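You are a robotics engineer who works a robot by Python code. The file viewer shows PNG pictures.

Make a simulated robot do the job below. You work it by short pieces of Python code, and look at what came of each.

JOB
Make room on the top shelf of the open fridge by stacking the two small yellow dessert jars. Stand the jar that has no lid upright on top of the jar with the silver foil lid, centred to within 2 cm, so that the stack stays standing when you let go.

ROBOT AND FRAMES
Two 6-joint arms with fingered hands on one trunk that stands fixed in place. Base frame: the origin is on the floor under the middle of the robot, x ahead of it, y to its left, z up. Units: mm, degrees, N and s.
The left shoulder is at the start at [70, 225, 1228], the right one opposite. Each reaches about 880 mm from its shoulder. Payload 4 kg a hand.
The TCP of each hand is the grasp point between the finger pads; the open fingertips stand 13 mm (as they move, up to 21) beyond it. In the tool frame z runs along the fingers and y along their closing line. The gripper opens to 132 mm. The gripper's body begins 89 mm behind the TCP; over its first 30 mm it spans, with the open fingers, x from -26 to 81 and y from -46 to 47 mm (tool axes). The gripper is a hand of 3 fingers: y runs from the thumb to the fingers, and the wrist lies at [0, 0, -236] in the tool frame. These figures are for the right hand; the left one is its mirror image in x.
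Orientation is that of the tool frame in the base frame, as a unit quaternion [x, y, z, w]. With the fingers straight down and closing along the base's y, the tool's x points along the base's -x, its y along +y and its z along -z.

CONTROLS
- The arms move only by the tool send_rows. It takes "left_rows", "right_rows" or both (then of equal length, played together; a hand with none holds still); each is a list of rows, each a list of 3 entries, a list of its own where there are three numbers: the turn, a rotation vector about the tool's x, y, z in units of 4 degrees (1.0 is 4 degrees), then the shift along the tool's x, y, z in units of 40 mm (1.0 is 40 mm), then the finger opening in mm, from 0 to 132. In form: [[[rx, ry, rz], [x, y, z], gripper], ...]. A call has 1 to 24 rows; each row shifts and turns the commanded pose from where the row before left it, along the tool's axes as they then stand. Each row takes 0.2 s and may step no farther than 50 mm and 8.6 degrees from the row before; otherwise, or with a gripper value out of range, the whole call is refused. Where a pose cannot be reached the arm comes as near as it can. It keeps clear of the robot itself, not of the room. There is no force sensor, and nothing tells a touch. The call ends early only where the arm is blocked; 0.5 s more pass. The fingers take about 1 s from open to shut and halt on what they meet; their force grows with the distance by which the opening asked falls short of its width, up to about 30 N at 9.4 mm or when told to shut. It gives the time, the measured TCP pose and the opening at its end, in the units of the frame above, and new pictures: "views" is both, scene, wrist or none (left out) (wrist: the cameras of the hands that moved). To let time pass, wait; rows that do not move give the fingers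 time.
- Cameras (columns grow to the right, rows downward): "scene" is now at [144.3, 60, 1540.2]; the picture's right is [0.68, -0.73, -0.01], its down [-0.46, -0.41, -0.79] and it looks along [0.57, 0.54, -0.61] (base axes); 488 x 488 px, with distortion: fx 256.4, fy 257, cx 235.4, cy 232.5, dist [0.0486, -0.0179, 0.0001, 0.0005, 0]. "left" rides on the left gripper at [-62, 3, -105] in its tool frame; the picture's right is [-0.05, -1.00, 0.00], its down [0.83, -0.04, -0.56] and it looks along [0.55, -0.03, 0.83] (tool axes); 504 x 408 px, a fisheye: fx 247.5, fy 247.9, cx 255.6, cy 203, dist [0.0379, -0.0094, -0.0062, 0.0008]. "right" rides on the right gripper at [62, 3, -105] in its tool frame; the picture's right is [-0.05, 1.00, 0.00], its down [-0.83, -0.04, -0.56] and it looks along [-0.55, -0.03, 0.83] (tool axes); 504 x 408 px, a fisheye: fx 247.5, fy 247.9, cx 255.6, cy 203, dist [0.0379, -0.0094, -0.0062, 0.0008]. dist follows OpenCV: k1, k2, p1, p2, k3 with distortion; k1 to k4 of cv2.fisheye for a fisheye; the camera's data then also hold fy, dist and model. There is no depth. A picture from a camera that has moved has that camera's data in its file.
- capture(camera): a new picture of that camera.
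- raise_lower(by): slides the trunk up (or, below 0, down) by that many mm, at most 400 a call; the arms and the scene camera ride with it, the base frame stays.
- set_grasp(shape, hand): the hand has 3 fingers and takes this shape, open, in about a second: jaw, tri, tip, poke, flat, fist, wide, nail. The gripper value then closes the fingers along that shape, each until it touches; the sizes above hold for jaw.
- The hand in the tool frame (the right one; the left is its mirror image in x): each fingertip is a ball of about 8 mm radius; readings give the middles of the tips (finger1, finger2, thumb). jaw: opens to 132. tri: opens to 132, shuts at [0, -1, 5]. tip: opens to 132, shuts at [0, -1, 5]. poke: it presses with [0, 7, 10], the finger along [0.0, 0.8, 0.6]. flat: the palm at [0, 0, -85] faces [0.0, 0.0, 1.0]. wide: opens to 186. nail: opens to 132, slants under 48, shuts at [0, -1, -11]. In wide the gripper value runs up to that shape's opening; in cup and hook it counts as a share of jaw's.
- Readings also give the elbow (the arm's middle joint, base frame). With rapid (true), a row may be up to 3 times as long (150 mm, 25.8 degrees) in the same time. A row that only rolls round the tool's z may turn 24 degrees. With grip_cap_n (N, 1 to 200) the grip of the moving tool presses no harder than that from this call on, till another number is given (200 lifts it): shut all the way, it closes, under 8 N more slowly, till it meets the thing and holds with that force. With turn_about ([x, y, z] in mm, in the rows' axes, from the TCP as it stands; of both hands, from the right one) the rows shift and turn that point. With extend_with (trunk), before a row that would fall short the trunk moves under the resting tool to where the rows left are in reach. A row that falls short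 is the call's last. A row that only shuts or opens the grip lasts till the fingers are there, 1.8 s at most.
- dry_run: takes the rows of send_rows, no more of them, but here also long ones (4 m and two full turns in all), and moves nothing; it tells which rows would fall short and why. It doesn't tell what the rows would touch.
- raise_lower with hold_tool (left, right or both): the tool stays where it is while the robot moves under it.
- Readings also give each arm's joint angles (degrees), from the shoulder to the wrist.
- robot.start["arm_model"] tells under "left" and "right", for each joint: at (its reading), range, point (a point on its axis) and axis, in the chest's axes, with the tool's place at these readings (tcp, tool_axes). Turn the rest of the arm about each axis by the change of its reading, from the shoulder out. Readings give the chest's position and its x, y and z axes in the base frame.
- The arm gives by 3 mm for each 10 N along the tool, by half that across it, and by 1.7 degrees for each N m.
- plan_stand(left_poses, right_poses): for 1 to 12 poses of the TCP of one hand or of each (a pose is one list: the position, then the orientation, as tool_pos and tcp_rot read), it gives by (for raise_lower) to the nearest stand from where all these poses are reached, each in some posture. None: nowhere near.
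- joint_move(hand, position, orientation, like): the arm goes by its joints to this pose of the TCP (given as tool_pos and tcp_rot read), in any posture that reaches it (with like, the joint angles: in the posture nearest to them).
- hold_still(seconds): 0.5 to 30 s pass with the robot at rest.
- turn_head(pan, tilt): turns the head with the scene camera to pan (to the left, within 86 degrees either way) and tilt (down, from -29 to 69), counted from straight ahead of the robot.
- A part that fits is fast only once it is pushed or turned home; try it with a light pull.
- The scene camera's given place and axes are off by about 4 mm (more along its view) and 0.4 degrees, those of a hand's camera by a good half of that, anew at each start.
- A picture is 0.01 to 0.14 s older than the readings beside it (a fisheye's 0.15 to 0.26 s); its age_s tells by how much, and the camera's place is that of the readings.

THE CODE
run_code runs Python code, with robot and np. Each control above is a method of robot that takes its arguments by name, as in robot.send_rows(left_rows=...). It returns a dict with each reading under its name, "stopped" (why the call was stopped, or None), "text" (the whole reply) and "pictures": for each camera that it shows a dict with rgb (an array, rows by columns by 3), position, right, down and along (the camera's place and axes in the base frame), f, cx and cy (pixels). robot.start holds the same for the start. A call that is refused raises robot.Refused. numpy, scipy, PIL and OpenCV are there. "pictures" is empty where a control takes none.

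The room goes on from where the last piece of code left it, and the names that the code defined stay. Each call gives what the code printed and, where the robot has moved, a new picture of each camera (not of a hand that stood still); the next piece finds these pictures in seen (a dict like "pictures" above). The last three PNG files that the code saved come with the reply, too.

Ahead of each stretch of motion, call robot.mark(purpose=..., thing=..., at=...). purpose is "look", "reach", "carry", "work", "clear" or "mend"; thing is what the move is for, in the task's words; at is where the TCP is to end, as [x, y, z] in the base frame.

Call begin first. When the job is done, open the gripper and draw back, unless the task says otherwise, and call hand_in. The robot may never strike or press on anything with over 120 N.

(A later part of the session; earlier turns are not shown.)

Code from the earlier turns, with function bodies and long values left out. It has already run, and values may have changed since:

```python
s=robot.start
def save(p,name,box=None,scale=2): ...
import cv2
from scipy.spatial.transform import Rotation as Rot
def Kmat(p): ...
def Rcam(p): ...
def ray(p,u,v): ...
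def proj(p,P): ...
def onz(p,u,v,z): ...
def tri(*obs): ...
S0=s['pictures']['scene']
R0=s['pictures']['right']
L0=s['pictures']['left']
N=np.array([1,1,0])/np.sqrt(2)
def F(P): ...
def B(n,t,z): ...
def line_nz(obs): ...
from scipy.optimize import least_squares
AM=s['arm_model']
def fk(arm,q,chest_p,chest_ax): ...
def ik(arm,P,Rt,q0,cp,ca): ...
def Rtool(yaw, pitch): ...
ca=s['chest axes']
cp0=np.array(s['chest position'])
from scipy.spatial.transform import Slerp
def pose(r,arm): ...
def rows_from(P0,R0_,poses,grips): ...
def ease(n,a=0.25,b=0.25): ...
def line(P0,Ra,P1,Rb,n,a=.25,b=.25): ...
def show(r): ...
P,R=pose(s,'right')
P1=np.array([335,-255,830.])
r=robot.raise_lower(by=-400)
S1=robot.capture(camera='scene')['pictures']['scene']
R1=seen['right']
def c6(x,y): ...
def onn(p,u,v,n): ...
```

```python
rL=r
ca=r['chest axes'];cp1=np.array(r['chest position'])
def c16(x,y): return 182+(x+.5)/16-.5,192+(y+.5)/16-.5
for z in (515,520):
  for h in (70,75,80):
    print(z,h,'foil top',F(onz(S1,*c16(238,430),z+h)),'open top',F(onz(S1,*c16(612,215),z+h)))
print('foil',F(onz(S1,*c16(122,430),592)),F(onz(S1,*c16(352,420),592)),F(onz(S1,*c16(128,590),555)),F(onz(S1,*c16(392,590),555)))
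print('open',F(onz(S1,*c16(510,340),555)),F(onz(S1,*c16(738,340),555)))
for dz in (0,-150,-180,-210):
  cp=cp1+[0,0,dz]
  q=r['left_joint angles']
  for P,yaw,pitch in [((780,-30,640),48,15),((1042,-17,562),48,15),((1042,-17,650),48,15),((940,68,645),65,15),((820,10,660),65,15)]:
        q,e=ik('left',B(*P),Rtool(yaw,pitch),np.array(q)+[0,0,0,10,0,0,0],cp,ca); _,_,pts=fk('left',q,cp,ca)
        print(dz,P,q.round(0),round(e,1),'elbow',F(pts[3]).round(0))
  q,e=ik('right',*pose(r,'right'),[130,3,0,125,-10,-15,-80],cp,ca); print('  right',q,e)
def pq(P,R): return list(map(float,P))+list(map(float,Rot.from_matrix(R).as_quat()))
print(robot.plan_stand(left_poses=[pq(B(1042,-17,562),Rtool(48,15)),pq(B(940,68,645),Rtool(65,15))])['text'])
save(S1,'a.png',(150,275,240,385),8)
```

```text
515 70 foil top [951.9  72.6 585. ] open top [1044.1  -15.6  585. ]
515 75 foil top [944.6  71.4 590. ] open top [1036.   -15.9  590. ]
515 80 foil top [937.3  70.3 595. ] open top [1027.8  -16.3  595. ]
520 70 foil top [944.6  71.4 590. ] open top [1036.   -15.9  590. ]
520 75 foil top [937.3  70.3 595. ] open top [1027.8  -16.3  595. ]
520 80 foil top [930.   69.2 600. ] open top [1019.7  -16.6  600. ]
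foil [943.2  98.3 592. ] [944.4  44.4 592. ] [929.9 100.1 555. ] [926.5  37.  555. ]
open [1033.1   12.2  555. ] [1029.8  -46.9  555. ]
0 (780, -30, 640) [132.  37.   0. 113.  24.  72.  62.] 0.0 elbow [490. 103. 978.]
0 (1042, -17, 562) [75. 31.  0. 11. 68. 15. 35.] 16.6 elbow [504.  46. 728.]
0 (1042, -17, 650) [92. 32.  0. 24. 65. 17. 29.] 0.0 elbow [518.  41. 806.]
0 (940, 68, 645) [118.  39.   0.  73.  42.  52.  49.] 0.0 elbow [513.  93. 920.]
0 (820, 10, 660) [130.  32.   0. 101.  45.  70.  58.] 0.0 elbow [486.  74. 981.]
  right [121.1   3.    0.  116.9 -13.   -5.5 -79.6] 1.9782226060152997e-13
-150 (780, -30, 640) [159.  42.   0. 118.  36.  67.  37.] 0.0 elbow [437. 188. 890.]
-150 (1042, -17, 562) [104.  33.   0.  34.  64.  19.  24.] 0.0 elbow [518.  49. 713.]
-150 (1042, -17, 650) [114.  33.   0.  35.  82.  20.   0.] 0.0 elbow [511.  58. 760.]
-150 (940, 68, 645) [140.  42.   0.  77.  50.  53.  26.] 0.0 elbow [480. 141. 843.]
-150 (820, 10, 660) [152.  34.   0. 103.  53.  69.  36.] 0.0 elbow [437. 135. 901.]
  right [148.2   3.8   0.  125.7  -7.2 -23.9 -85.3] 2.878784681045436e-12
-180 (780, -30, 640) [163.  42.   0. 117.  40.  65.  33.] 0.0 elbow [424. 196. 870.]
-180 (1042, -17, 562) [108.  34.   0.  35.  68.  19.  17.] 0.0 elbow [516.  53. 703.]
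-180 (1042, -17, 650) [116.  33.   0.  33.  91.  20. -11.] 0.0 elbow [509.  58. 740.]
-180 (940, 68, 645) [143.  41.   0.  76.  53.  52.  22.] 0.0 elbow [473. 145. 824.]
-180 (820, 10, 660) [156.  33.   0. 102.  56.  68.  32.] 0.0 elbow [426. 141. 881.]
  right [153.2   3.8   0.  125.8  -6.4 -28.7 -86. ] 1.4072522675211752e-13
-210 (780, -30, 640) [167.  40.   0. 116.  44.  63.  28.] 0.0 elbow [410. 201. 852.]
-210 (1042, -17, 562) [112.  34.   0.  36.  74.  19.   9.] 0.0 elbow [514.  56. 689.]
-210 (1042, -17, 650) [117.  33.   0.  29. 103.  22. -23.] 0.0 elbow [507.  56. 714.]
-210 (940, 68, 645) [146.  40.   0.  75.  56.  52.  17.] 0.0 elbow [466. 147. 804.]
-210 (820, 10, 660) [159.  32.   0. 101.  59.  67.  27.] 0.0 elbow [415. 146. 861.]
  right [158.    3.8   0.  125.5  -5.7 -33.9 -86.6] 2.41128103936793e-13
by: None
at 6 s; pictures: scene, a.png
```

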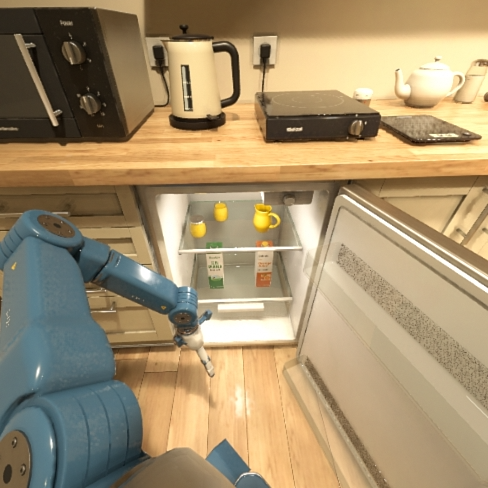

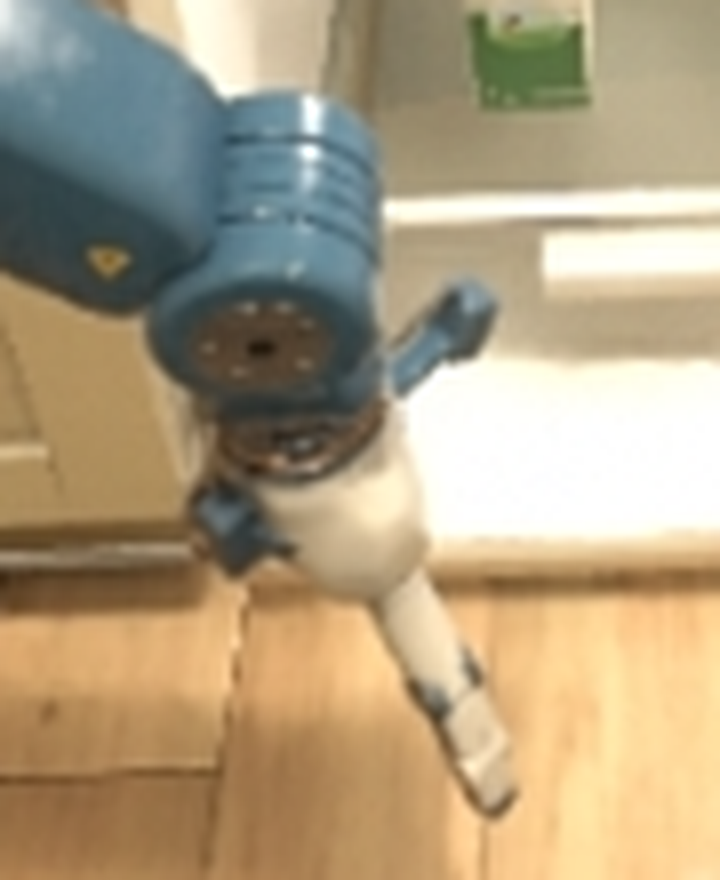

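```python
PL,RL=pose(r,'left')
def in_tool_plane(p,u,v,P,R):
    o,d=ray(p,u,v); o=R.T@(o-P); d=R.T@d; return o-d*o[1]/d[1]
for nm,(x,y) in dict(br=(230,520),br_out=(200,545),br_out2=(235,578),cam=(465,320),cam_out=(490,295),wr=(275,250)).items():
    print(nm,in_tool_plane(S1,150+(x+.5)/8-.5,275+(y+.5)/8-.5,PL,RL))
for P,yaw,pitch in [((1042,-17,562),48,15),((1030,-17,562),45,15),((1042,-17,562),45,10),((1000,-17,562),45,15),((940,68,645),65,15),((940,68,645),55,15),((780,-30,640),48,15)]:
    print(P,yaw,pitch,robot.plan_stand(left_poses=[pq(B(*P),Rtool(yaw,pitch))])['text'])
PA=B(790,-30,640);RA=Rtool(48,15)
rows=rows_from(PL,RL,line(PL,RL,PA,RA,14),np.linspace(132,92,14))
print(robot.dry_run(left_rows=rows)['text'])
rows2=rows+rows_from(PA,RA,line(PA,RA,B(1042,-17,562),RA,8),[92]*8)
print(robot.dry_run(left_rows=rows2)['text'])
```

```text
br [  39.3    0.  -127.7]
br_out [  51.2    0.  -128.3]
br_out2 [ 42.8   0.  -96.4]
cam [ -64.4    0.  -124.9]
cam_out [ -76.9    0.  -126.6]
wr [   3.     0.  -233.8]
(1042, -17, 562) 48 15 by: None
(1030, -17, 562) 45 15 by: -200.0
(1042, -17, 562) 45 10 by: None
(1000, -17, 562) 45 15 by: -200.0
(940, 68, 645) 65 15 by: -100.0
(940, 68, 645) 55 15 by: -100.0
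(780, -30, 640) 48 15 by: 0.0
left hand would fall short: row 3, 4, 5 (row 3: the arm can't take that pose from this posture; short by 18.0 mm and 4.0 degrees; another posture of the arm reaches the last pose; with extend_with the robot looks for a place from which the rows are in reach)
left fingertips at the last pose, as now bent (base frame): [[525.0, 593.0, 653.0], [521.0, 589.0, 630.0], [633.0, 491.0, 643.0]]
left hand would fall short: row 3, 4, 5, 21, 22 (row 3: the arm can't take that pose from this posture; short by 18.0 mm and 4.0 degrees; the last pose is in reach with the trunk moved by -50.0 mm; with extend_with the robot looks for a place from which the rows are in reach)
left fingertips at the last pose, as now bent (base frame): [[695.0, 781.0, 576.0], [691.0, 776.0, 553.0], [803.0, 678.0, 566.0]]
at 6 s; pictures: scene
```

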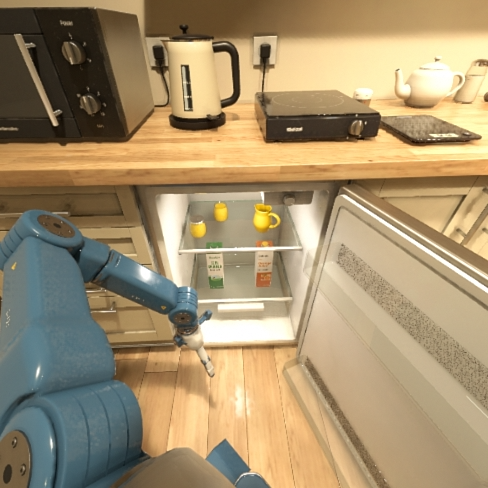

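```python
def wline(P0,Ra,P1,Rb,n,a=.25,b=.25,d=236):
    W0=P0-d*Ra[:,2];W1=P1-d*Rb[:,2]
    return [(W+d*R[:,2],R) for W,R in line(W0,Ra,W1,Rb,n,a,b)]
def joints_along(poses,q,cp,ca,pr=True):
    for P,R in poses:
        q,e=ik('left',P,R,q,cp,ca); _,_,pts=fk('left',q,cp,ca)
        if pr: print(F(P).round(0),q.round(0),round(e,1),'elbow',F(pts[3]).round(0),'wrist',F(pts[5]).round(0))
    return q
PA=B(800,-28,635);RA=Rtool(48,15)
psA=wline(PL,RL,PA,RA,14,.2,.25)
q=joints_along(psA,r['left_joint angles'],cp1,ca)
rowsA=rows_from(PL,RL,psA,np.linspace(132,92,14))
print([ (round(4*np.linalg.norm(x[0]),1),round(40*np.linalg.norm(x[1]))) for x in rowsA])
print(robot.dry_run(left_rows=rowsA)['text'])
```

```text
[545.  59. 377.] [125.  63.   0. 113.  78.  31. -44.] 0.0 elbow [503. 221. 887.] wrist [539.  62. 614.]
[561.  49. 382.] [125.  62.   0. 113.  72.  29. -36.] 0.0 elbow [504. 216. 892.] wrist [541.  57. 618.]
[588.  34. 393.] [126.  60.   0. 113.  62.  28. -22.] 0.0 elbow [505. 206. 899.] wrist [543.  48. 624.]
[619.  18. 408.] [127.  57.   0. 113.  50.  29.  -5.] 0.0 elbow [507. 195. 907.] wrist [547.  39. 632.]
[648.   5. 427.] [127.  55.   0. 113.  39.  31.   9.] 0.0 elbow [507. 183. 916.] wrist [550.  29. 640.]
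[676.  -7. 448.] [128.  52.   0. 113.  32.  35.  21.] 0.0 elbow [507. 172. 924.] wrist [553.  20. 648.]
[703. -16. 472.] [128.  50.   0. 112.  27.  40.  31.] 0.0 elbow [506. 161. 932.] wrist [556.  11. 655.]
[728. -23. 499.] [129.  48.   0. 112.  23.  45.  39.] 0.0 elbow [505. 150. 940.] wrist [559.   1. 663.]
[749. -27. 528.] [129.  45.   0. 111.  22.  50.  46.] 0.0 elbow [503. 138. 948.] wrist [562.  -8. 671.]
[768. -30. 559.] [129.  43.   0. 111.  21.  56.  51.] 0.0 elbow [501. 127. 955.] wrist [565. -18. 678.]
[784. -30. 591.] [130.  41.   0. 110.  22.  61.  56.] 0.0 elbow [498. 117. 962.] wrist [568. -27. 686.]
[793. -29. 614.] [130.  39.   0. 109.  22.  65.  59.] 0.0 elbow [496. 109. 966.] wrist [570. -34. 691.]
[798. -28. 628.] [130.  38.   0. 109.  23.  68.  61.] 0.0 elbow [494. 105. 969.] wrist [571. -38. 695.]
[800. -28. 635.] [130.  38.   0. 109.  23.  69.  62.] 0.0 elbow [494. 103. 970.] wrist [572. -40. 696.]
[(np.float64(1.6), 7), (np.float64(4.2), 20), (np.float64(7.1), 33), (np.float64(7.9), 37), (np.float64(7.9), 37), (np.float64(7.9), 37), (np.float64(7.9), 37), (np.float64(7.9), 37), (np.float64(7.9), 37), (np.float64(7.9), 36), (np.float64(7.9), 36), (np.float64(5.7), 25), (np.float64(3.4), 15), (np.float64(1.6), 7)]
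every row is in reach
left fingertips at the last pose, as now bent (base frame): [[531.0, 602.0, 648.0], [527.0, 597.0, 625.0], [639.0, 499.0, 638.0]]
at 6 s; pictures: scene
```

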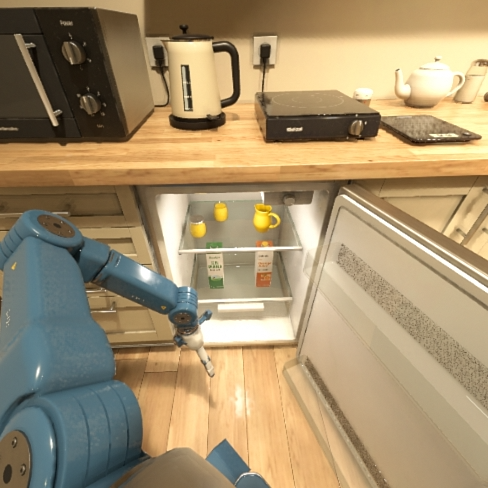

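```python
robot.mark(purpose='reach',thing='dessert jar that has no lid',at=PA.tolist())
r=robot.send_rows(left_rows=rowsA); show(r); print(r['left_fingertips'])
L2=robot.capture(camera='left')['pictures']['left']; r2=r
save(L2,'a.png',None,2)
```

```text
stopped None
t 10.4
left_tool_pos [582.3, 545.3, 635.8]
left_tcp_rot [-0.325, 0.723, 0.244, 0.559]
left_opening 89.9
left_joint angles [135.0, 43.8, 0.0, 114.5, 19.4, 73.5, 59.2]
right_tool_pos [402.2, -234.9, 417.3]
chest position [16.1, -0.7, 827.5]
F left [797.3 -26.2 635.8]
[[-12.4, 54.0, 6.1], [11.6, 53.3, 5.5], [-0.3, -55.2, 4.1]]
at 10 s; pictures: scene, left, a.png
```

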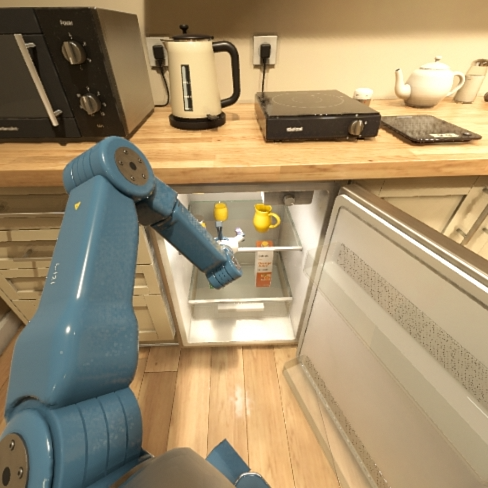

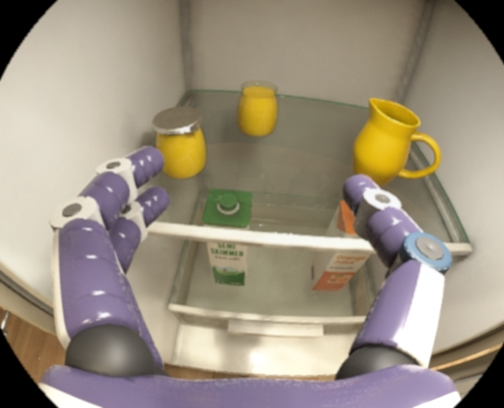

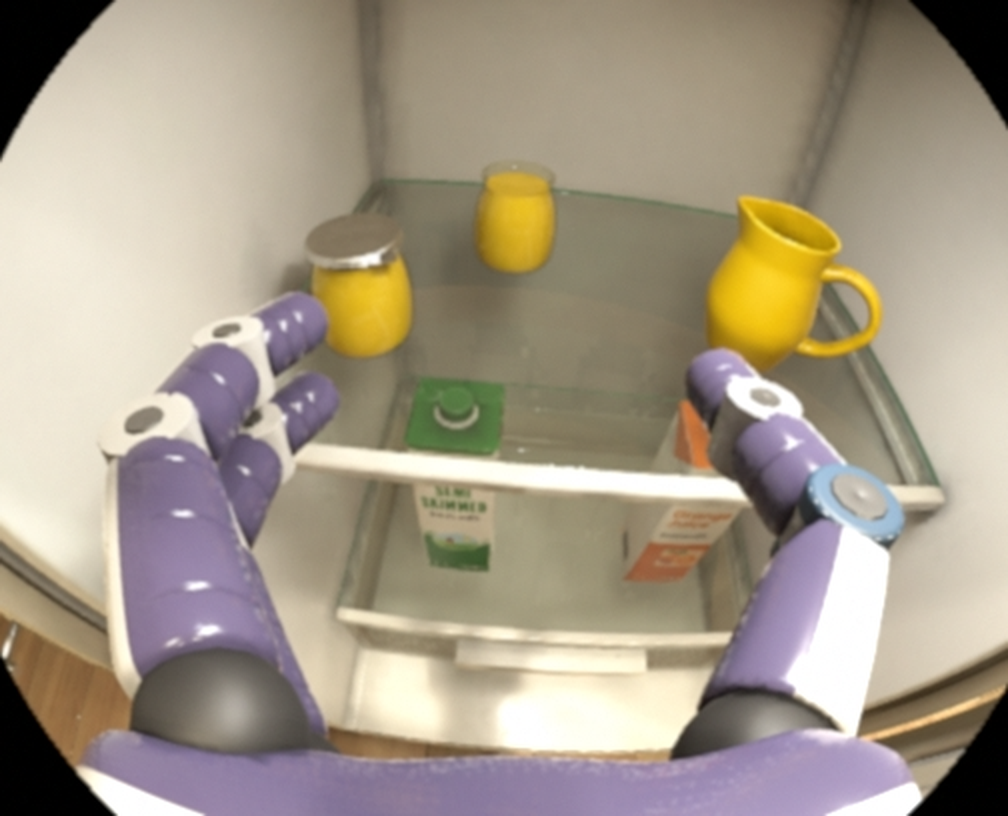

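```python
np.set_printoptions(precision=2,suppress=True)
print({k:v for k,v in L2.items() if k!='rgb'})
S2=seen['scene']
save(L2,'a.png',(225,70,295,145),12)
save(L2,'b.png',(140,100,220,185),12)
save(L2,'c.png',(340,90,480,260),6)
```

```text
{'position': array([521.8, 484.2, 722.7]), 'right': array([ 0.75, -0.66,  0.06]), 'down': array([-0.46, -0.59, -0.66]), 'along': array([ 0.47,  0.47, -0.75]), 'f': 247.5, 'cx': 255.6, 'cy': 203.0, 'fy': 247.9, 'dist': array([ 0.04, -0.01, -0.01,  0.  ]), 'model': 'fisheye', 'age_s': 0.215}
at 10 s; pictures: a.png, b.png, c.png
```

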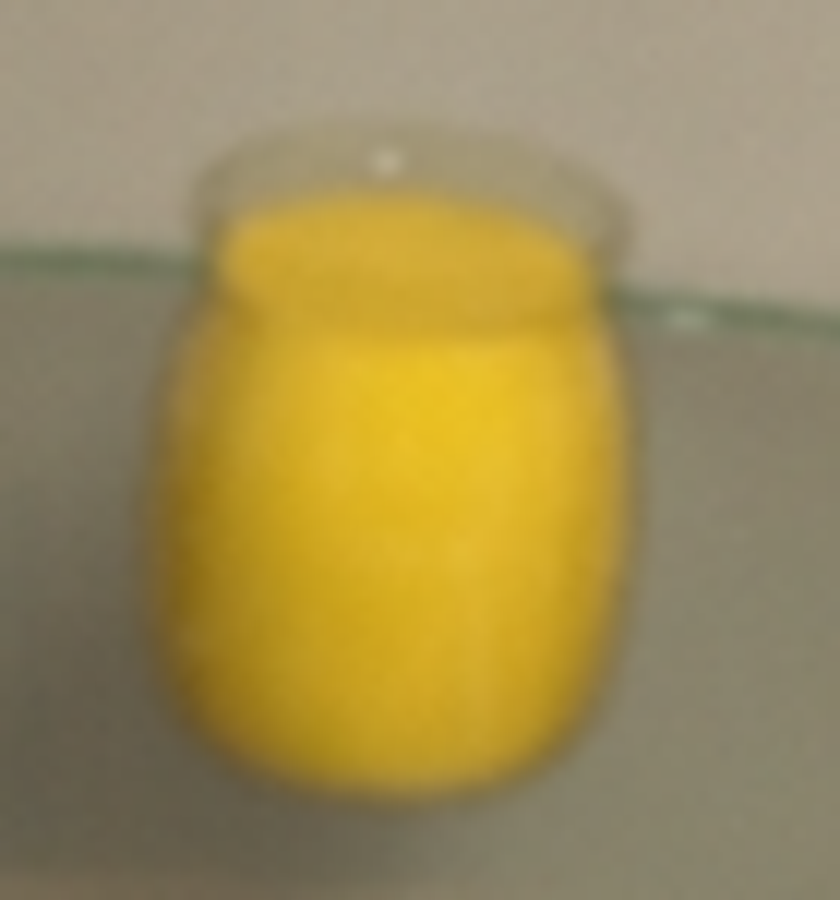

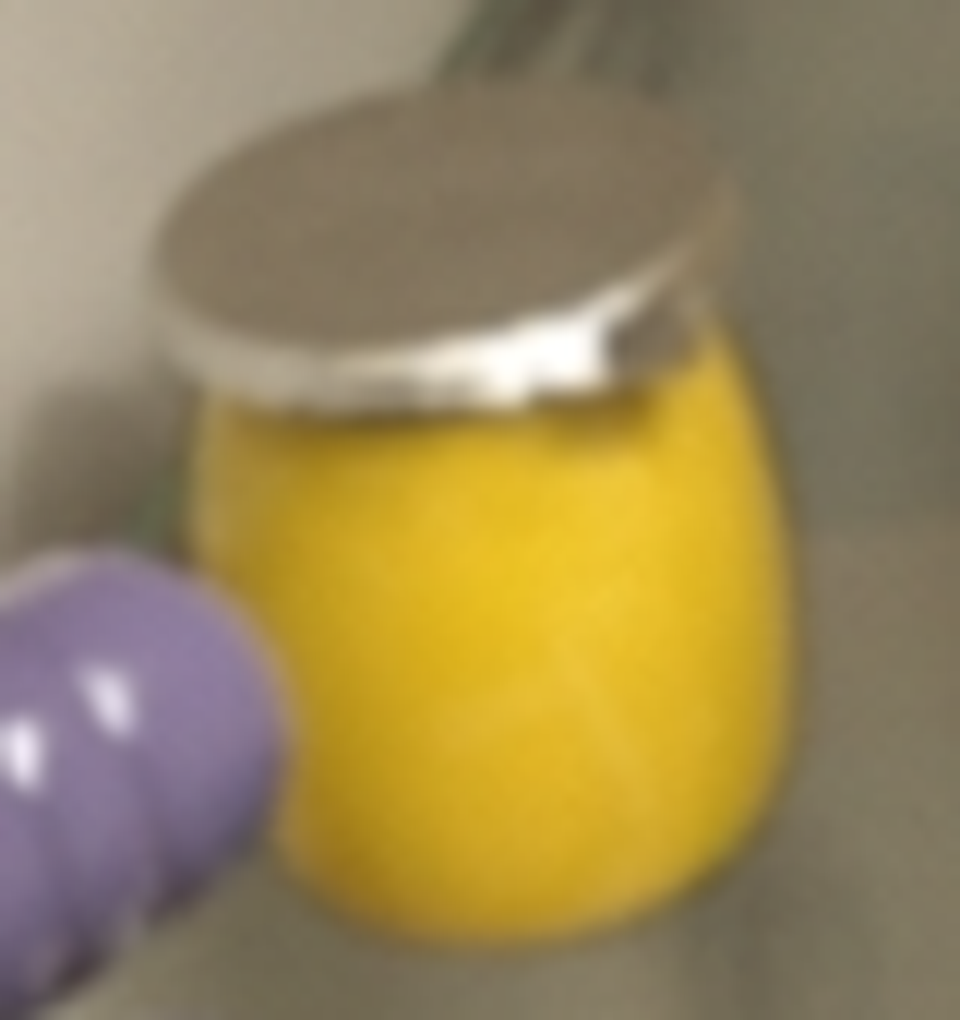

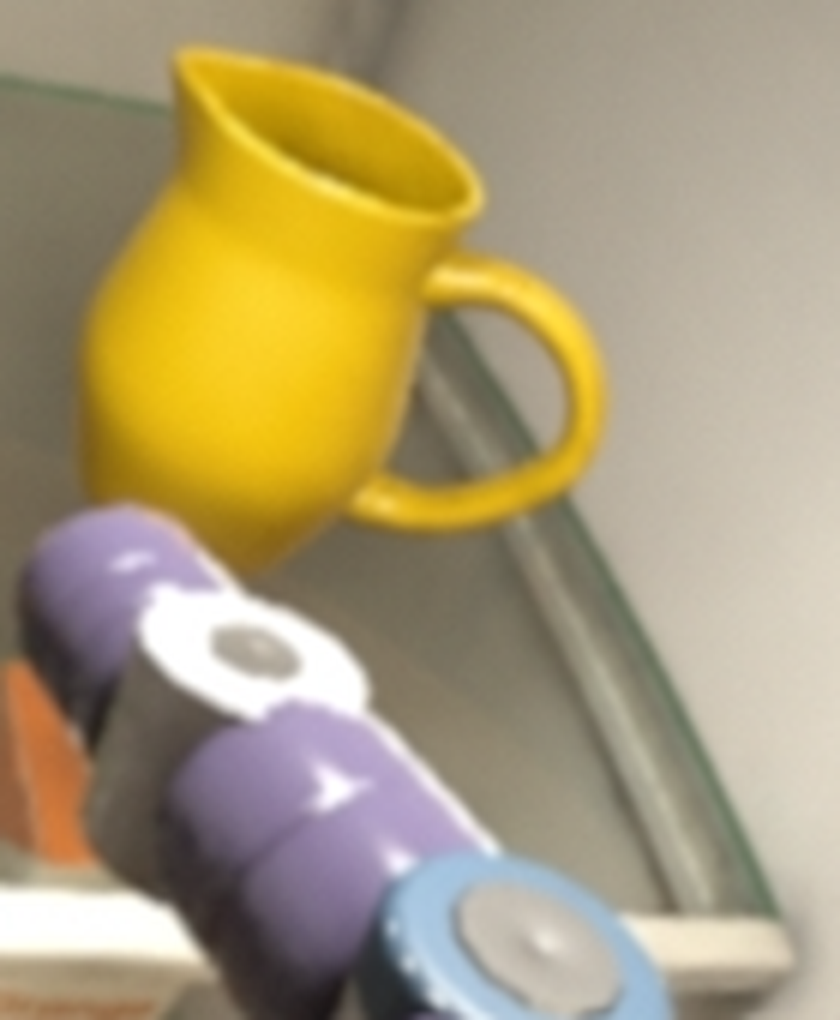

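```python
def cz(x0,y0,sc): return lambda x,y:(x0+(x+.5)/sc-.5,y0+(y+.5)/sc-.5)
a12=cz(225,70,12);b12=cz(140,100,12);cc6=cz(340,90,6);l2=cz(0,0,2)
P,e=tri((L2,*cc6(790,950)),(S1,*c6(912,527)),(S0,130+633/4-.5,240+295/4-.5));print('shelf right end',F(P),e)
print('front edge',line_nz([(S0,250,314.2),(R0,380+440/4,40+735/4),(S1,*c6(600,535)),(L2,*l2(560,479))]))
print('front edge S1,L2',line_nz([(S1,*c6(600,535)),(L2,*l2(560,479))]))
print('back edge',line_nz([(S1,*c16(450,153)),(L2,*a12(100,263))]))
P,e=tri((L2,*cc6(185,55)),(S1,*c6(630,272)));print('jug spout',F(P),e)
P,e=tri((L2,*b12(440,215)),(S1,*c16(238,425)));print('lid',F(P),e)
for z in (515,520):
    print(z,'edge',[F(onz(L2,*l2(*uv),z)) for uv in [(310,455),(560,479),(740,492),(940,495)]])
    print(z,'back',[F(onz(L2,*l2(*uv),z)) for uv in [(380,181),(470,183),(730,214)]], F(onz(S1,*c16(450,153),z)))
    print(z,'bottoms',F(onz(L2,*a12(395,810),z)),F(onz(L2,*b12(500,955),z)),F(onz(S1,*c16(625,485),z)),F(onz(S1,*c16(265,742),z)))
def circfit(p,uvs,z):
    Q=np.array([F(onz(p,*uv,z))[:2] for uv in uvs]); A=np.c_[2*Q,np.ones(len(Q))]; x=np.linalg.lstsq(A,(Q**2).sum(1),rcond=None)[0]
    rr=np.sqrt(x[2]+x[0]**2+x[1]**2); return x[:2],round(rr,1),(np.linalg.norm(Q-x[:2],axis=1)-rr).round(1)
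lid=[b12(*u) for u in [(155,255),(200,175),(300,118),(430,85),(560,80),(670,108),(728,170),(690,240),(600,295),(480,332),(330,350),(210,320)]]
rim=[a12(*u) for u in [(192,200),(240,142),(320,120),(400,116),(500,132),(590,172),(635,225)]]
for z in (585,590,595,600):
    print(z,'lid',circfit(L2,lid,z),'S1',F(onz(S1,*c16(238,425),z)))
    print(z,'rim',circfit(L2,rim,z))
```

```text
shelf right end [ 847.24 -314.81  516.11] [2.2, 2.8, 1.7]
front edge [849.64 515.08]
front edge S1,L2 [854.3  508.12]
back edge [1201.75  511.31]
jug spout [ 984.69 -152.    617.84] [0.8, 0.8]
lid [955.49  73.18 583.31] [0.6, 0.6]
515 edge [array([848.66,  76.57, 515.  ]), array([849.71, -54.26, 515.  ]), array([ 849.05, -153.17,  515.  ]), array([ 851.38, -316.67,  515.  ])]
515 back [array([1191.67,  131.5 ,  515.  ]), array([1194.86,   36.51,  515.  ]), array([1200.96, -243.63,  515.  ])] [1195.52   37.62  515.  ]
515 bottoms [1027.7   -20.59  515.  ] [923.33  67.23 515.  ] [1023.16  -15.72  515.  ] [920.17  70.8  515.  ]
520 edge [array([845.36,  74.09, 520.  ]), array([846.38, -53.59, 520.  ]), array([ 845.74, -150.13,  520.  ]), array([ 848.01, -309.69,  520.  ])]
520 back [array([1180.1 ,  127.69,  520.  ]), array([1183.22,   34.99,  520.  ]), array([1189.17, -238.4 ,  520.  ])] [1187.08   36.89  520.  ]
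520 bottoms [1020.09  -20.73  520.  ] [918.23  64.98 520.  ] [1016.1   -16.02  520.  ] [913.93  69.81 520.  ]
585 lid (array([953.9 ,  72.82]), np.float64(27.0), array([ 0.6,  0.5, -0.2, -0.8, -0.4,  0.2,  1.1,  0.3, -0.5, -0.9,  0.1,
       -0. ])) S1 [954.04  72.75 585.  ]
585 rim (array([1059.04,  -16.01]), np.float64(26.6), array([ 0.1, -0.7,  0.2,  0.9, -0.1, -1.3,  0.8]))
590 lid (array([945.09,  69.22]), np.float64(26.0), array([ 0.6,  0.4, -0.2, -0.8, -0.4,  0.2,  1. ,  0.3, -0.5, -0.9,  0.1,
       -0. ])) S1 [946.71  71.61 590.  ]
590 rim (array([1046.42,  -16.39]), np.float64(25.6), array([ 0.1, -0.7,  0.2,  0.9, -0.1, -1.3,  0.7]))
595 lid (array([936.28,  65.61]), np.float64(25.0), array([ 0.6,  0.4, -0.2, -0.7, -0.4,  0.2,  1. ,  0.3, -0.5, -0.9,  0.1,
       -0. ])) S1 [939.38  70.47 595.  ]
595 rim (array([1033.79,  -16.78]), np.float64(24.6), array([ 0.1, -0.7,  0.2,  0.9, -0.1, -1.2,  0.7]))
600 lid (array([927.48,  62.  ]), np.float64(24.0), array([ 0.6,  0.4, -0.2, -0.7, -0.4,  0.2,  1. ,  0.3, -0.4, -0.8,  0.1,
       -0. ])) S1 [932.05  69.33 600.  ]
600 rim (array([1021.17,  -17.16]), np.float64(23.7), array([ 0.1, -0.6,  0.2,  0.8, -0.1, -1.2,  0.7]))
at 10 s; pictures: none, as the robot has not moved
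```

```python
for rr in (s,rL,r):
    p,R_,pts=fk('left',rr['left_joint angles'],rr['chest position'],rr['chest axes']); print(p,rr['left_tool_pos'],pts[3],rr['left_elbow'],rr['chest axes'])
PL,RL=pose(r,'left')
for P,yaw,pitch in [((1054,-17,555),48,15),((1054,-17,555),45,15),((1054,-17,555),45,12),((1060,-17,555),45,15),((1066,-17,555),45,15),((1072,-17,555),45,15)]:
    print(P,yaw,pitch,robot.dry_run(left_rows=rows_from(PL,RL,[(B(*P),Rtool(yaw,pitch))],[90]))['text'].split('\n')[0])
    for dz in (-150,-180,-210):
        q,e=ik('left',B(*P),Rtool(yaw,pitch),[110,33,0,40,60,20,20],np.array(r['chest position'])+[0,0,dz],r['chest axes']);print('   ',dz,q.round(0),round(e,1))
```

```text
[321.76 425.97 781.39] [338.0, 424.8, 774.5] [  99.21  548.19 1215.46] [101.7, 548.4, 1214.2] [[0.9998, 0.0, -0.019], [0.0, 1.0, -0.0001], [0.019, 0.0001, 0.9998]]
[321.35 424.74 381.2 ] [336.3, 425.8, 375.7] [135.82 538.84 853.96] [143.9, 541.4, 857.4] [[0.9998, 0.0, -0.0192], [0.0, 1.0, -0.0001], [0.0192, 0.0001, 0.9998]]
[562.44 544.93 647.44] [582.3, 545.3, 635.8] [248.56 447.46 971.39] [256.3, 450.2, 973.0] [[0.9998, 0.0, -0.0191], [0.0, 1.0, 0.0], [0.0191, 0.0, 0.9998]]
(1054, -17, 555) 48 15 left hand would fall short: row 1 (row 1: the arm is stretched; short by 20.0 mm and 0.0 degrees; the last pose is in reach with the trunk moved by -100.0 mm; with extend_with the robot looks for a place from which the rows are in reach)
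    -150 [92. 32.  0. 15. 98. 16. -5.] 0.0
    -180 [99. 33.  0. 21. 93. 16. -3.] 0.0
    -210 [103.  33.   0.  22.  97.  17. -10.] 0.0
(1054, -17, 555) 45 15 left hand would fall short: row 1 (row 1: the arm is stretched; short by 18.0 mm and 0.0 degrees; the last pose is in reach with the trunk moved by -100.0 mm; with extend_with the robot looks for a place from which the rows are in reach)
    -150 [97. 34.  0. 22. 80. 12. 10.] 0.0
    -180 [102.  34.   0.  26.  82.  13.   5.] 0.0
    -210 [106.  34.   0.  27.  89.  14.  -5.] 0.0
(1054, -17, 555) 45 12 left hand would fall short: row 1 (row 1: the arm is stretched; short by 19.0 mm and 0.0 degrees; the last pose is in reach with the trunk moved by -100.0 mm; with extend_with the robot looks for a place from which the rows are in reach)
    -150 [97. 34.  0. 25. 58. 14. 31.] 0.0
    -180 [102.  34.   0.  28.  60.  15.  27.] 0.0
    -210 [106.  34.   0.  30.  66.  15.  18.] 0.0
(1060, -17, 555) 45 15 left hand would fall short: row 1 (row 1: the arm is stretched; short by 23.0 mm and 0.0 degrees; the last pose is in reach with the trunk moved by -100.0 mm; with extend_with the robot looks for a place from which the rows are in reach)
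    -150 [ 90.  33.   0.  11. 111.  12. -18.] 2.5
    -180 [ 93.  33.   0.  11. 119.  13. -29.] 0.4
    -210 [ 98.  34.   0.  15. 118.  14. -30.] 0.0
(1066, -17, 555) 45 15 left hand would fall short: row 1 (row 1: the arm is stretched; short by 29.0 mm and 0.0 degrees; the last pose is in reach with the trunk moved by -150.0 mm; with extend_with the robot looks for a place from which the rows are in reach)
    -150 [ 90.  33.   0.  11. 110.  11. -17.] 8.1
    -180 [ 93.  34.   0.  11. 119.  13. -28.] 6.0
    -210 [ 96.  34.   0.  11. 126.  14. -37.] 5.2
(1072, -17, 555) 45 15 left hand would fall short: row 1 (row 1: the arm is stretched; short by 35.0 mm and 0.0 degrees; no clear posture reaches the last pose from here; with extend_with the robot looks for a place from which the rows are in reach)
    -150 [ 90.  34.   0.  11. 109.  11. -17.] 13.7
    -180 [ 93.  34.   0.  11. 118.  12. -28.] 11.5
    -210 [ 96.  34.   0.  11. 125.  14. -36.] 10.7
at 10 s; pictures: scene
```

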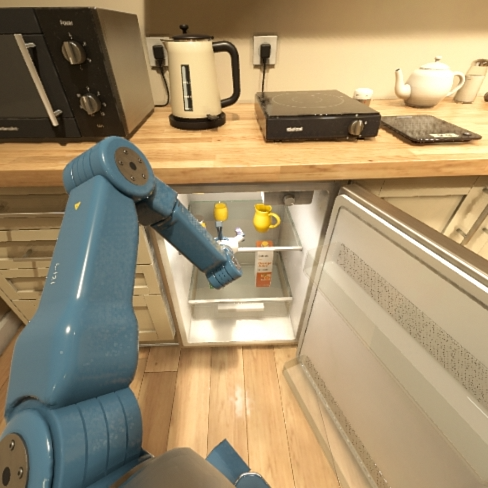

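```python
robot.mark(purpose='reach',thing='dessert jar that has no lid',at=r['left_tool_pos'])
r=robot.raise_lower(by=-165,hold_tool='both'); print(r['text'])
PL,RL=pose(r,'left')
for P,yaw,pitch in [((1054,-17,552),48,15),((1054,-17,552),50,15),((1054,-17,552),52,15),((1060,-17,552),48,15),((1060,-17,552),45,15),((1066,-17,552),45,15)]:
    print(P,yaw,pitch,robot.dry_run(left_rows=rows_from(PL,RL,[(B(*P),Rtool(yaw,pitch))],[90]))['text'].split('\n')[0])
```

```text
t: 13.6
left_tool_pos: [582.1, 545.0, 638.2]
left_tcp_rot: [-0.325, 0.722, 0.245, 0.559]
left_opening: 89.9
left_shape: jaw
left_fingertips: [[-12.4, 54.0, 6.1], [11.6, 53.3, 5.5], [-0.3, -55.2, 4.1]]
left_joint angles: [165.5, 49.7, 0.0, 118.3, 34.1, 68.2, 29.7]
left_elbow: [149.4, 468.6, 853.4]
right_tool_pos: [401.1, -234.9, 417.6]
right_tcp_rot: [0.0, 1.0, 0.0, -0.001]
right_opening: 132.1
right_shape: jaw
right_fingertips: [[11.7, 74.0, 5.1], [-12.5, 74.1, 4.8], [-0.5, -75.0, 4.0]]
right_joint angles: [154.6, 4.1, 0.0, 131.1, -9.4, -22.7, -83.2]
right_elbow: [236.7, -249.5, 940.5]
trunk travel left (down, up): [-196.0, 644.0]
chest position: [13.6, -0.1, 662.7]
chest axes: [[0.9998, 0.0, -0.019], [0.0, 1.0, 0.0], [0.019, 0.0, 0.9998]]
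head pan, tilt: [42.9, 37.0]
(1054, -17, 552) 48 15 every row is in reach
(1054, -17, 552) 50 15 every row is in reach
(1054, -17, 552) 52 15 every row is in reach
(1060, -17, 552) 48 15 every row is in reach
(1060, -17, 552) 45 15 every row is in reach
(1066, -17, 552) 45 15 every row is in reach
at 14 s; pictures: scene
```

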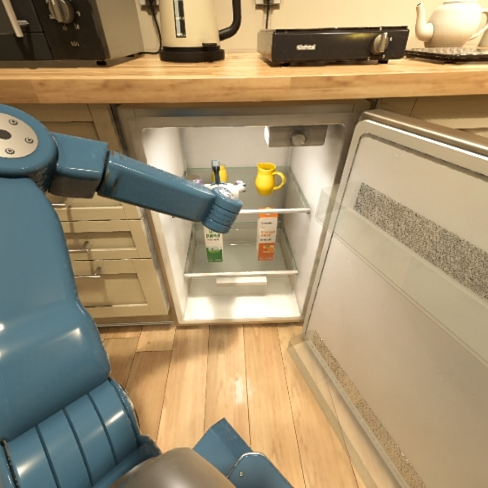

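```python
P2,R2=pose(r2,'left')
def tool_x(p,u,v,P,R,x):
    o,d=ray(p,u,v); o=R.T@(o-P); d=R.T@d; return o+d*(x-o[0])/d[0]
print('cam in tool',R2.T@(L2['position']-P2))
print('tips proj',proj(L2,[P2+R2@np.array(t) for t in r2['left_fingertips']]))
for nm,uv,xs in [('f j1',(72,210),(-21,-24)),('f j1 out',(50,220),(-21,-24)),('f j2',(113,165),(-21,-24)),('f j2 out',(97,170),(-21,-24)),('f prox out',(55,300),(-16,-20)),('th j1',(428,248),(-10,-13)),('th j1 out',(452,256),(-10,-13)),('th j2',(382,199),(-10,-13)),('lower f j2',(126,208),(0,3))]:
    print(nm,[tool_x(L2,*uv,P2,R2,x) for x in xs])
S3=seen['scene']
save(S3,'a.png',(130,110,340,250),5)
save(L2,'b.png',(30,120,200,400),4)
```

```text
cam in tool [ -62.02    3.08 -105.3 ]
tips proj [[151.87 158.24]
 [159.26 198.35]
 [357.93 190.37]]
f j1 [array([-21.  ,  59.49, -52.46]), array([-24.  ,  55.37, -56.32])]
f j1 out [array([-21.  ,  65.04, -58.41]), array([-24.  ,  60.51, -61.84])]
f j2 [array([-21.  ,  60.79, -20.02]), array([-24.  ,  56.57, -26.25])]
f j2 out [array([-21.  ,  66.26, -24.67]), array([-24.  ,  61.64, -30.56])]
f prox out [array([-16.  ,  48.72, -81.78]), array([-20.  ,  44.75, -83.83])]
th j1 [array([-10.  , -62.06, -51.48]), array([-13.  , -58.31, -54.58])]
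th j1 out [array([-10.  , -71.66, -56.34]), array([-13.  , -67.35, -59.16])]
th j2 [array([-10.  , -55.95, -19.41]), array([-13.  , -52.54, -24.37])]
lower f j2 [array([  0.  ,  58.95, -21.05]), array([  3.  ,  61.66, -16.98])]
at 14 s; pictures: a.png, b.png
```

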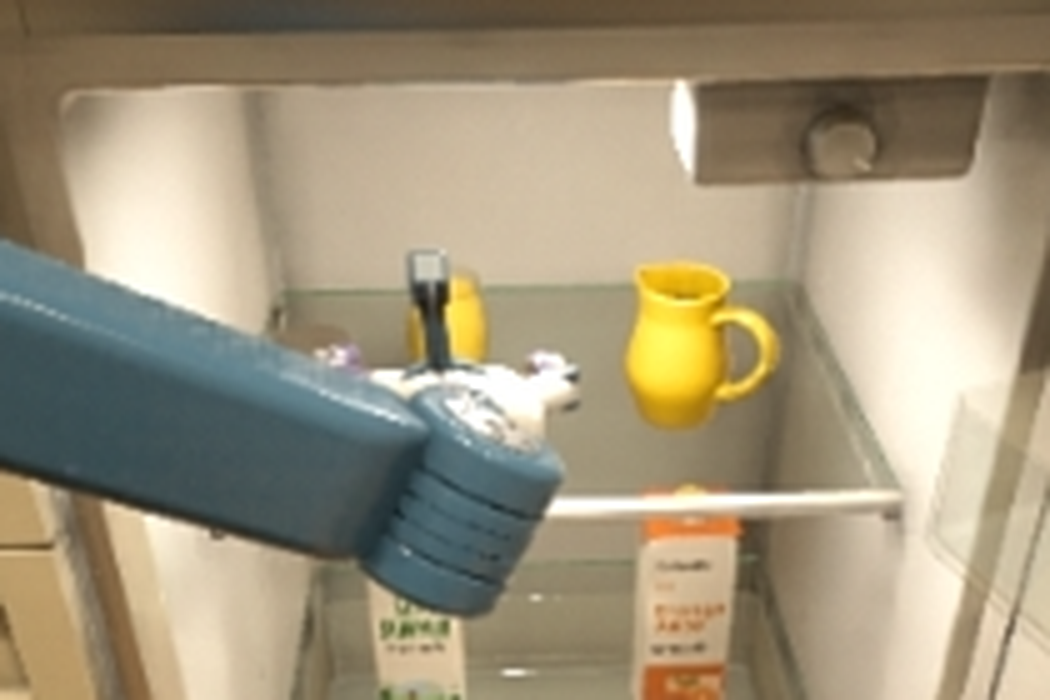

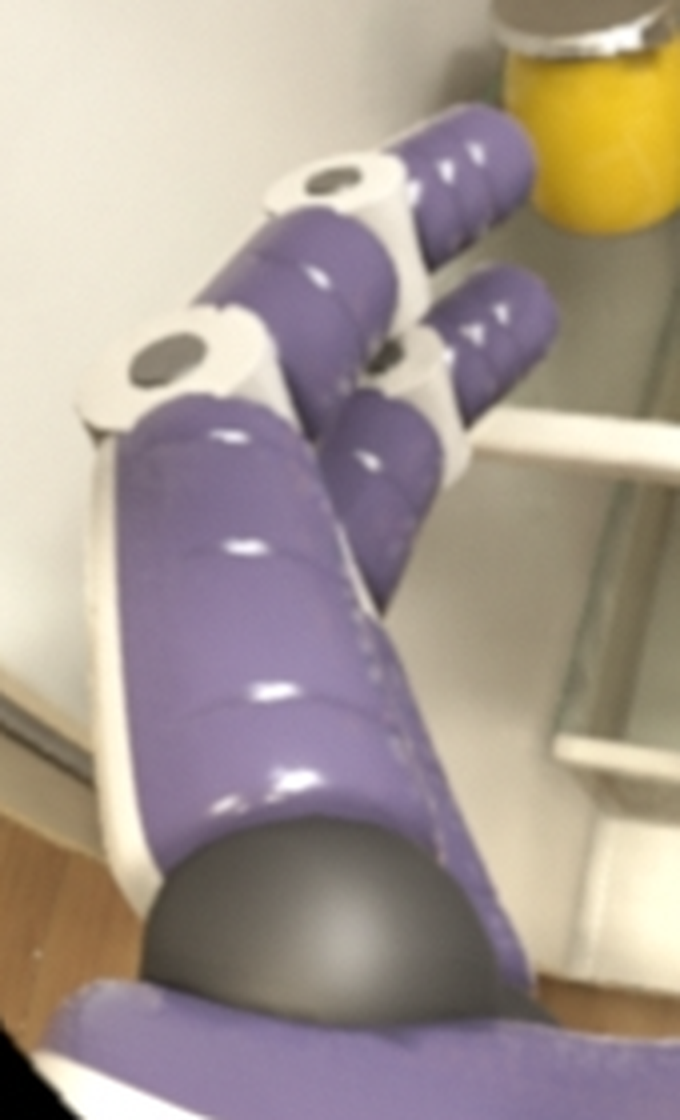

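```python
PB=B(1000,-23,614);RB=Rtool(50,15)
ps=line(PL,RL,PB,RB,8)
rows=rows_from(PL,RL,ps,np.linspace(90,86,8))
d=robot.dry_run(left_rows=rows);print(d['text'])
if 'every row is in reach' in d['text']:
    robot.mark(purpose='reach',thing='dessert jar that has no lid',at=PB.tolist())
    r=robot.send_rows(left_rows=rows); show(r); print(r['left_fingertips']); r3=r
    L3=robot.capture(camera='left')['pictures']['left']
    save(L3,'a.png',None,2)
```

```text
every row is in reach
left fingertips at the last pose, as now bent (base frame): [[688.0, 733.0, 622.0], [684.0, 728.0, 599.0], [768.0, 659.0, 612.0]]
stopped None
t 16.3
left_tool_pos [723.5, 691.4, 610.8]
left_tcp_rot [-0.337, 0.72, 0.254, 0.552]
left_opening 86.0
left_joint angles [130.2, 36.7, 0.0, 64.3, 47.6, 33.1, 29.9]
right_tool_pos [401.0, -234.9, 417.2]
chest position [13.7, -0.1, 662.7]
F left [1000.49  -22.7   610.8 ]
[[-11.7, 50.5, 5.7], [11.3, 50.7, 5.7], [0.5, -51.9, 3.8]]
at 16 s; pictures: scene, left, a.png
```

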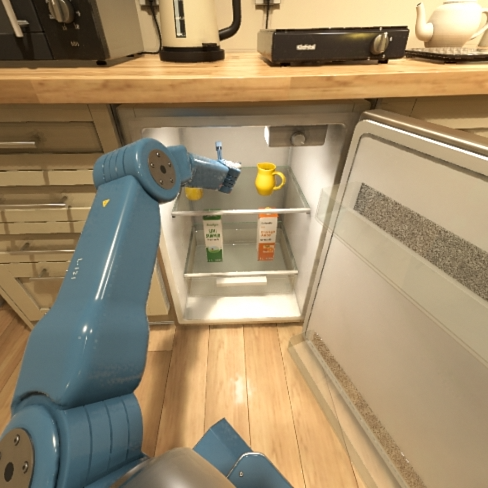

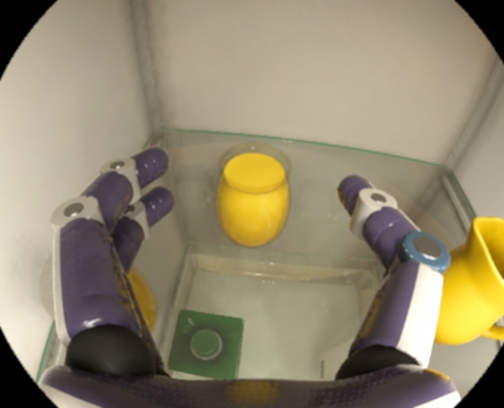

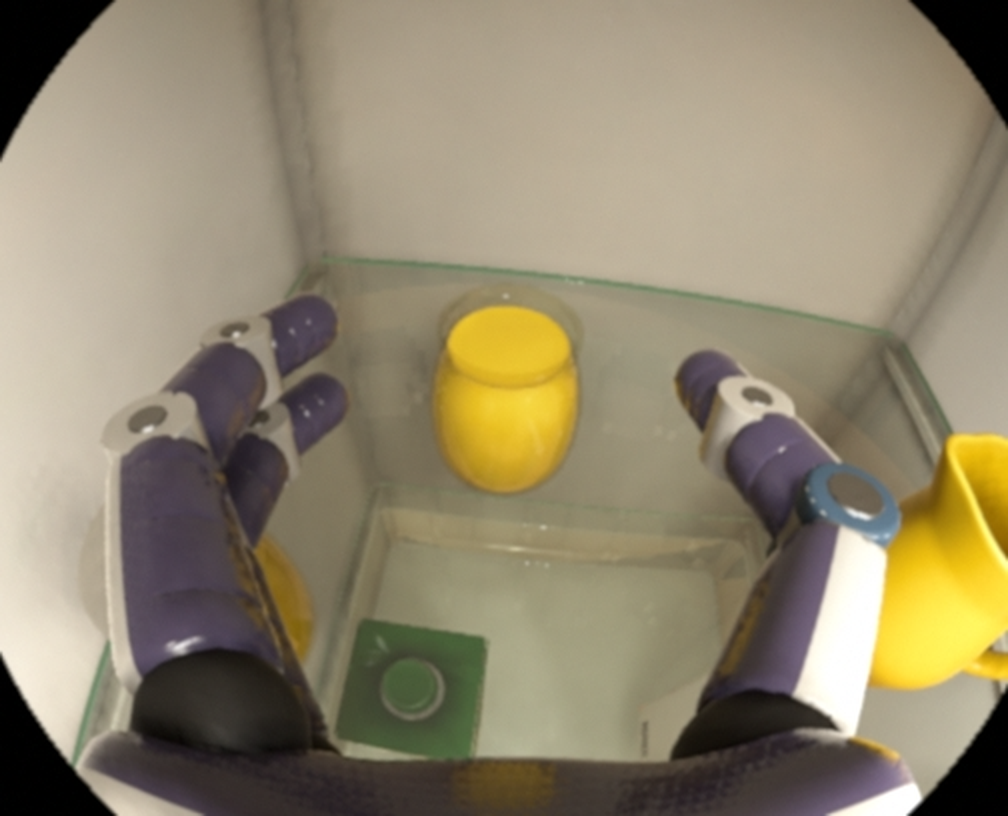

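```python
save(L3,'a.png',(205,130,305,260),9)
def yellow_contour(p,box,thr=0.5):
    im=p['rgb'].astype(float); x0,y0,x1,y1=box
    y=((im[...,0]+im[...,1])/2-im[...,2])/(im.sum(2)/3+1)
    sub=y[y0:y1,x0:x1]; sc=8
    up=cv2.resize(sub,None,fx=sc,fy=sc,interpolation=cv2.INTER_CUBIC)
    lo=np.percentile(sub,10);hi=np.percentile(sub,85)
    m=(up>lo+thr*(hi-lo)).astype('uint8')
    cs,_=cv2.findContours(m,cv2.RETR_EXTERNAL,cv2.CHAIN_APPROX_NONE); c=max(cs,key=len)[:,0,:].astype(float)
    return np.c_[x0+(c[:,0]+.5)/sc-.5,y0+(c[:,1]+.5)/sc-.5]
c2=yellow_contour(L2,(230,78,286,142));c3=yellow_contour(L3,(208,142,298,255));c1=yellow_contour(S1,(211,199,231,226))
for c in (c1,c2,c3): print(c.min(0),c.max(0))
print('back edge',line_nz([(S1,*c16(450,153)),(L2,*a12(100,263)),(L3,*l2(470,267))]))
print('back edge L2 L3',line_nz([(L2,*a12(100,263)),(L3,*l2(470,267))]))
```

```text
[213.19 202.44] [227.31 221.31]
[237.56  86.06] [276.44 135.44]
[216.94 152.44] [288.19 245.19]
back edge [1195.01  514.43]
back edge L2 L3 [1193.09  515.04]
at 16 s; pictures: a.png
```

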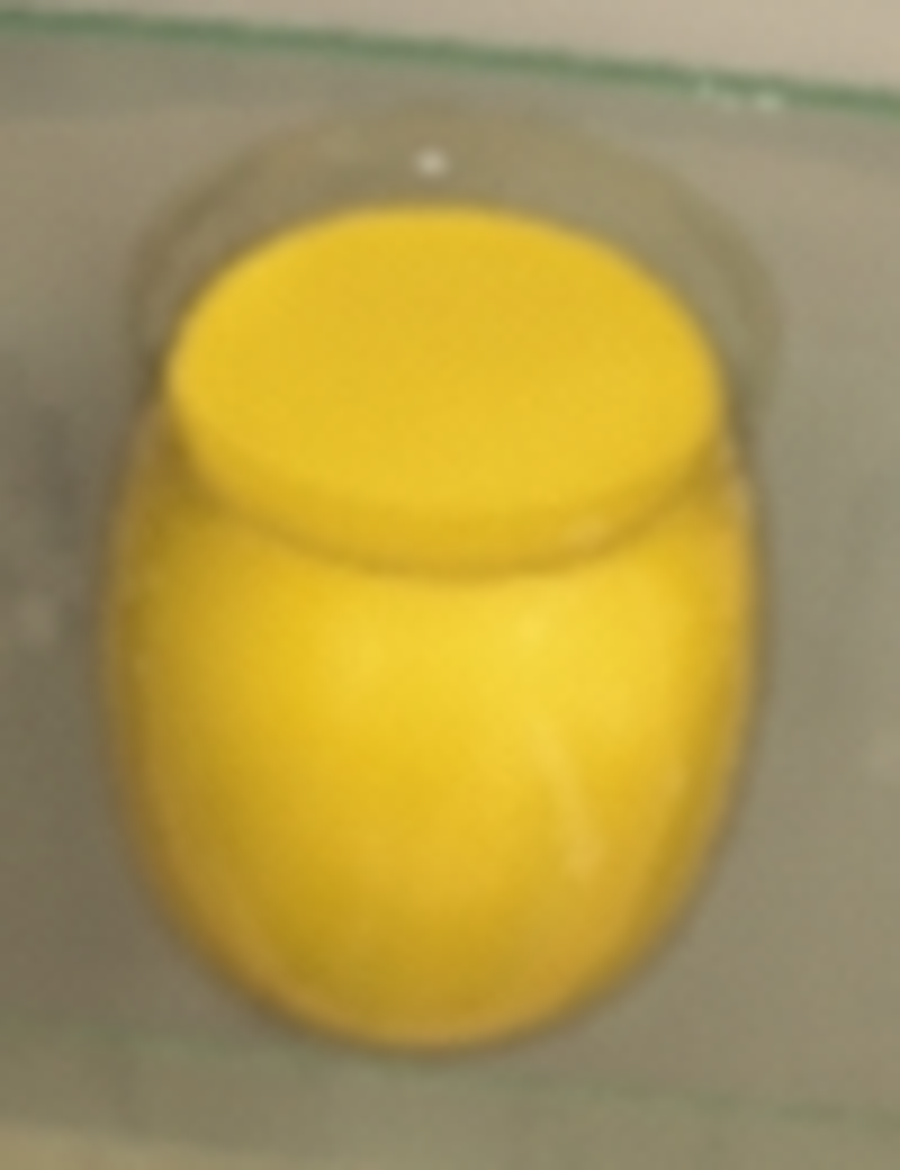

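```python
from scipy.interpolate import PchipInterpolator
a9=cz(205,130,9)
top3=[a9(*u) for u in [(170,378),(205,295),(300,228),(430,206),(560,228),(670,298),(722,395),(680,455),(580,497),(460,510),(330,490),(220,440)]]
top2=[a12(*u) for u in [(218,258),(280,208),(400,190),(520,215),(592,275)]]
rim3=[a9(*u) for u in [(126,310),(165,205),(270,130),(430,100),(590,130),(715,215),(783,335)]]
for z in (572,575,578,581,584,587):
    print(z,'fill',circfit(L3,top3,z)[:2],circfit(L2,top2,z)[:2],'rim',circfit(L3,rim3,z)[:2],circfit(L2,rim,z)[:2])
def sil_res(p,c,cen,z0,H,rs):
    # signed distance of each contour ray from a solid of revolution
    hs=np.linspace(0,H,50); prof=PchipInterpolator(np.array([0,.15,.4,.7,1])*H,rs)(hs)
    D=np.array([F(ray(p,*u)[1]) for u in c]); o=F(p['position'])
    lam=(z0+hs[None,:]-o[2])/D[:,2:3]
    dn=o[0]+lam*D[:,0:1]-cen[0]; dt=o[1]+lam*D[:,1:2]-cen[1]
    rr=np.hypot(dn,dt); g=(rr-prof[None,:])
    i=g.argmin(1); k=np.arange(len(c)); w=np.hypot(dn[k,i]/rr[k,i]*np.abs(D[:,2]),dt[k,i]/rr[k,i])
    return g[k,i]*w
sub=lambda c,n=60:c[np.linspace(0,len(c)-1,n).astype(int)]
obs=[(L3,sub(c3),1),(L2,sub(c2),.6),(S1,sub(c1,30),.2)]
f=least_squares(lambda x:np.concatenate([w*sil_res(p,c,x[:2],x[2],x[3],x[4:]) for p,c,w in obs]),[1058,-17,516,60,22,27,30,28,23])
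print(f.x,np.std(f.fun)); JF=f.x
```

```text
572 fill (array([1060.1,  -17.8]), np.float64(21.6)) (array([1068.95,  -15.88]), np.float64(23.4)) rim (array([1068.35,  -17.38]), np.float64(28.8)) (array([1091.87,  -15.01]), np.float64(29.1))
575 fill (array([1056.64,  -18.01]), np.float64(21.0)) (array([1061.83,  -16.1 ]), np.float64(22.9)) rim (array([1064.69,  -17.6 ]), np.float64(28.2)) (array([1084.29,  -15.24]), np.float64(28.5))
578 fill (array([1053.19,  -18.22]), np.float64(20.5)) (array([1054.72,  -16.31]), np.float64(22.4)) rim (array([1061.04,  -17.82]), np.float64(27.5)) (array([1076.72,  -15.47]), np.float64(27.9))
581 fill (array([1049.73,  -18.44]), np.float64(20.0)) (array([1047.6 ,  -16.52]), np.float64(22.0)) rim (array([1057.39,  -18.04]), np.float64(26.8)) (array([1069.14,  -15.7 ]), np.float64(27.3))
584 fill (array([1046.28,  -18.65]), np.float64(19.5)) (array([1040.48,  -16.74]), np.float64(21.5)) rim (array([1053.74,  -18.26]), np.float64(26.1)) (array([1061.57,  -15.93]), np.float64(26.8))
587 fill (array([1042.82,  -18.86]), np.float64(19.0)) (array([1033.36,  -16.95]), np.float64(21.0)) rim (array([1050.09,  -18.48]), np.float64(25.4)) (array([1053.99,  -16.16]), np.float64(26.2))
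[1049.75  -18.09  520.83   58.16   26.93   28.48   29.15   26.45   22.01] 0.5759745169559138
at 16 s; pictures: none, as the robot has not moved
```

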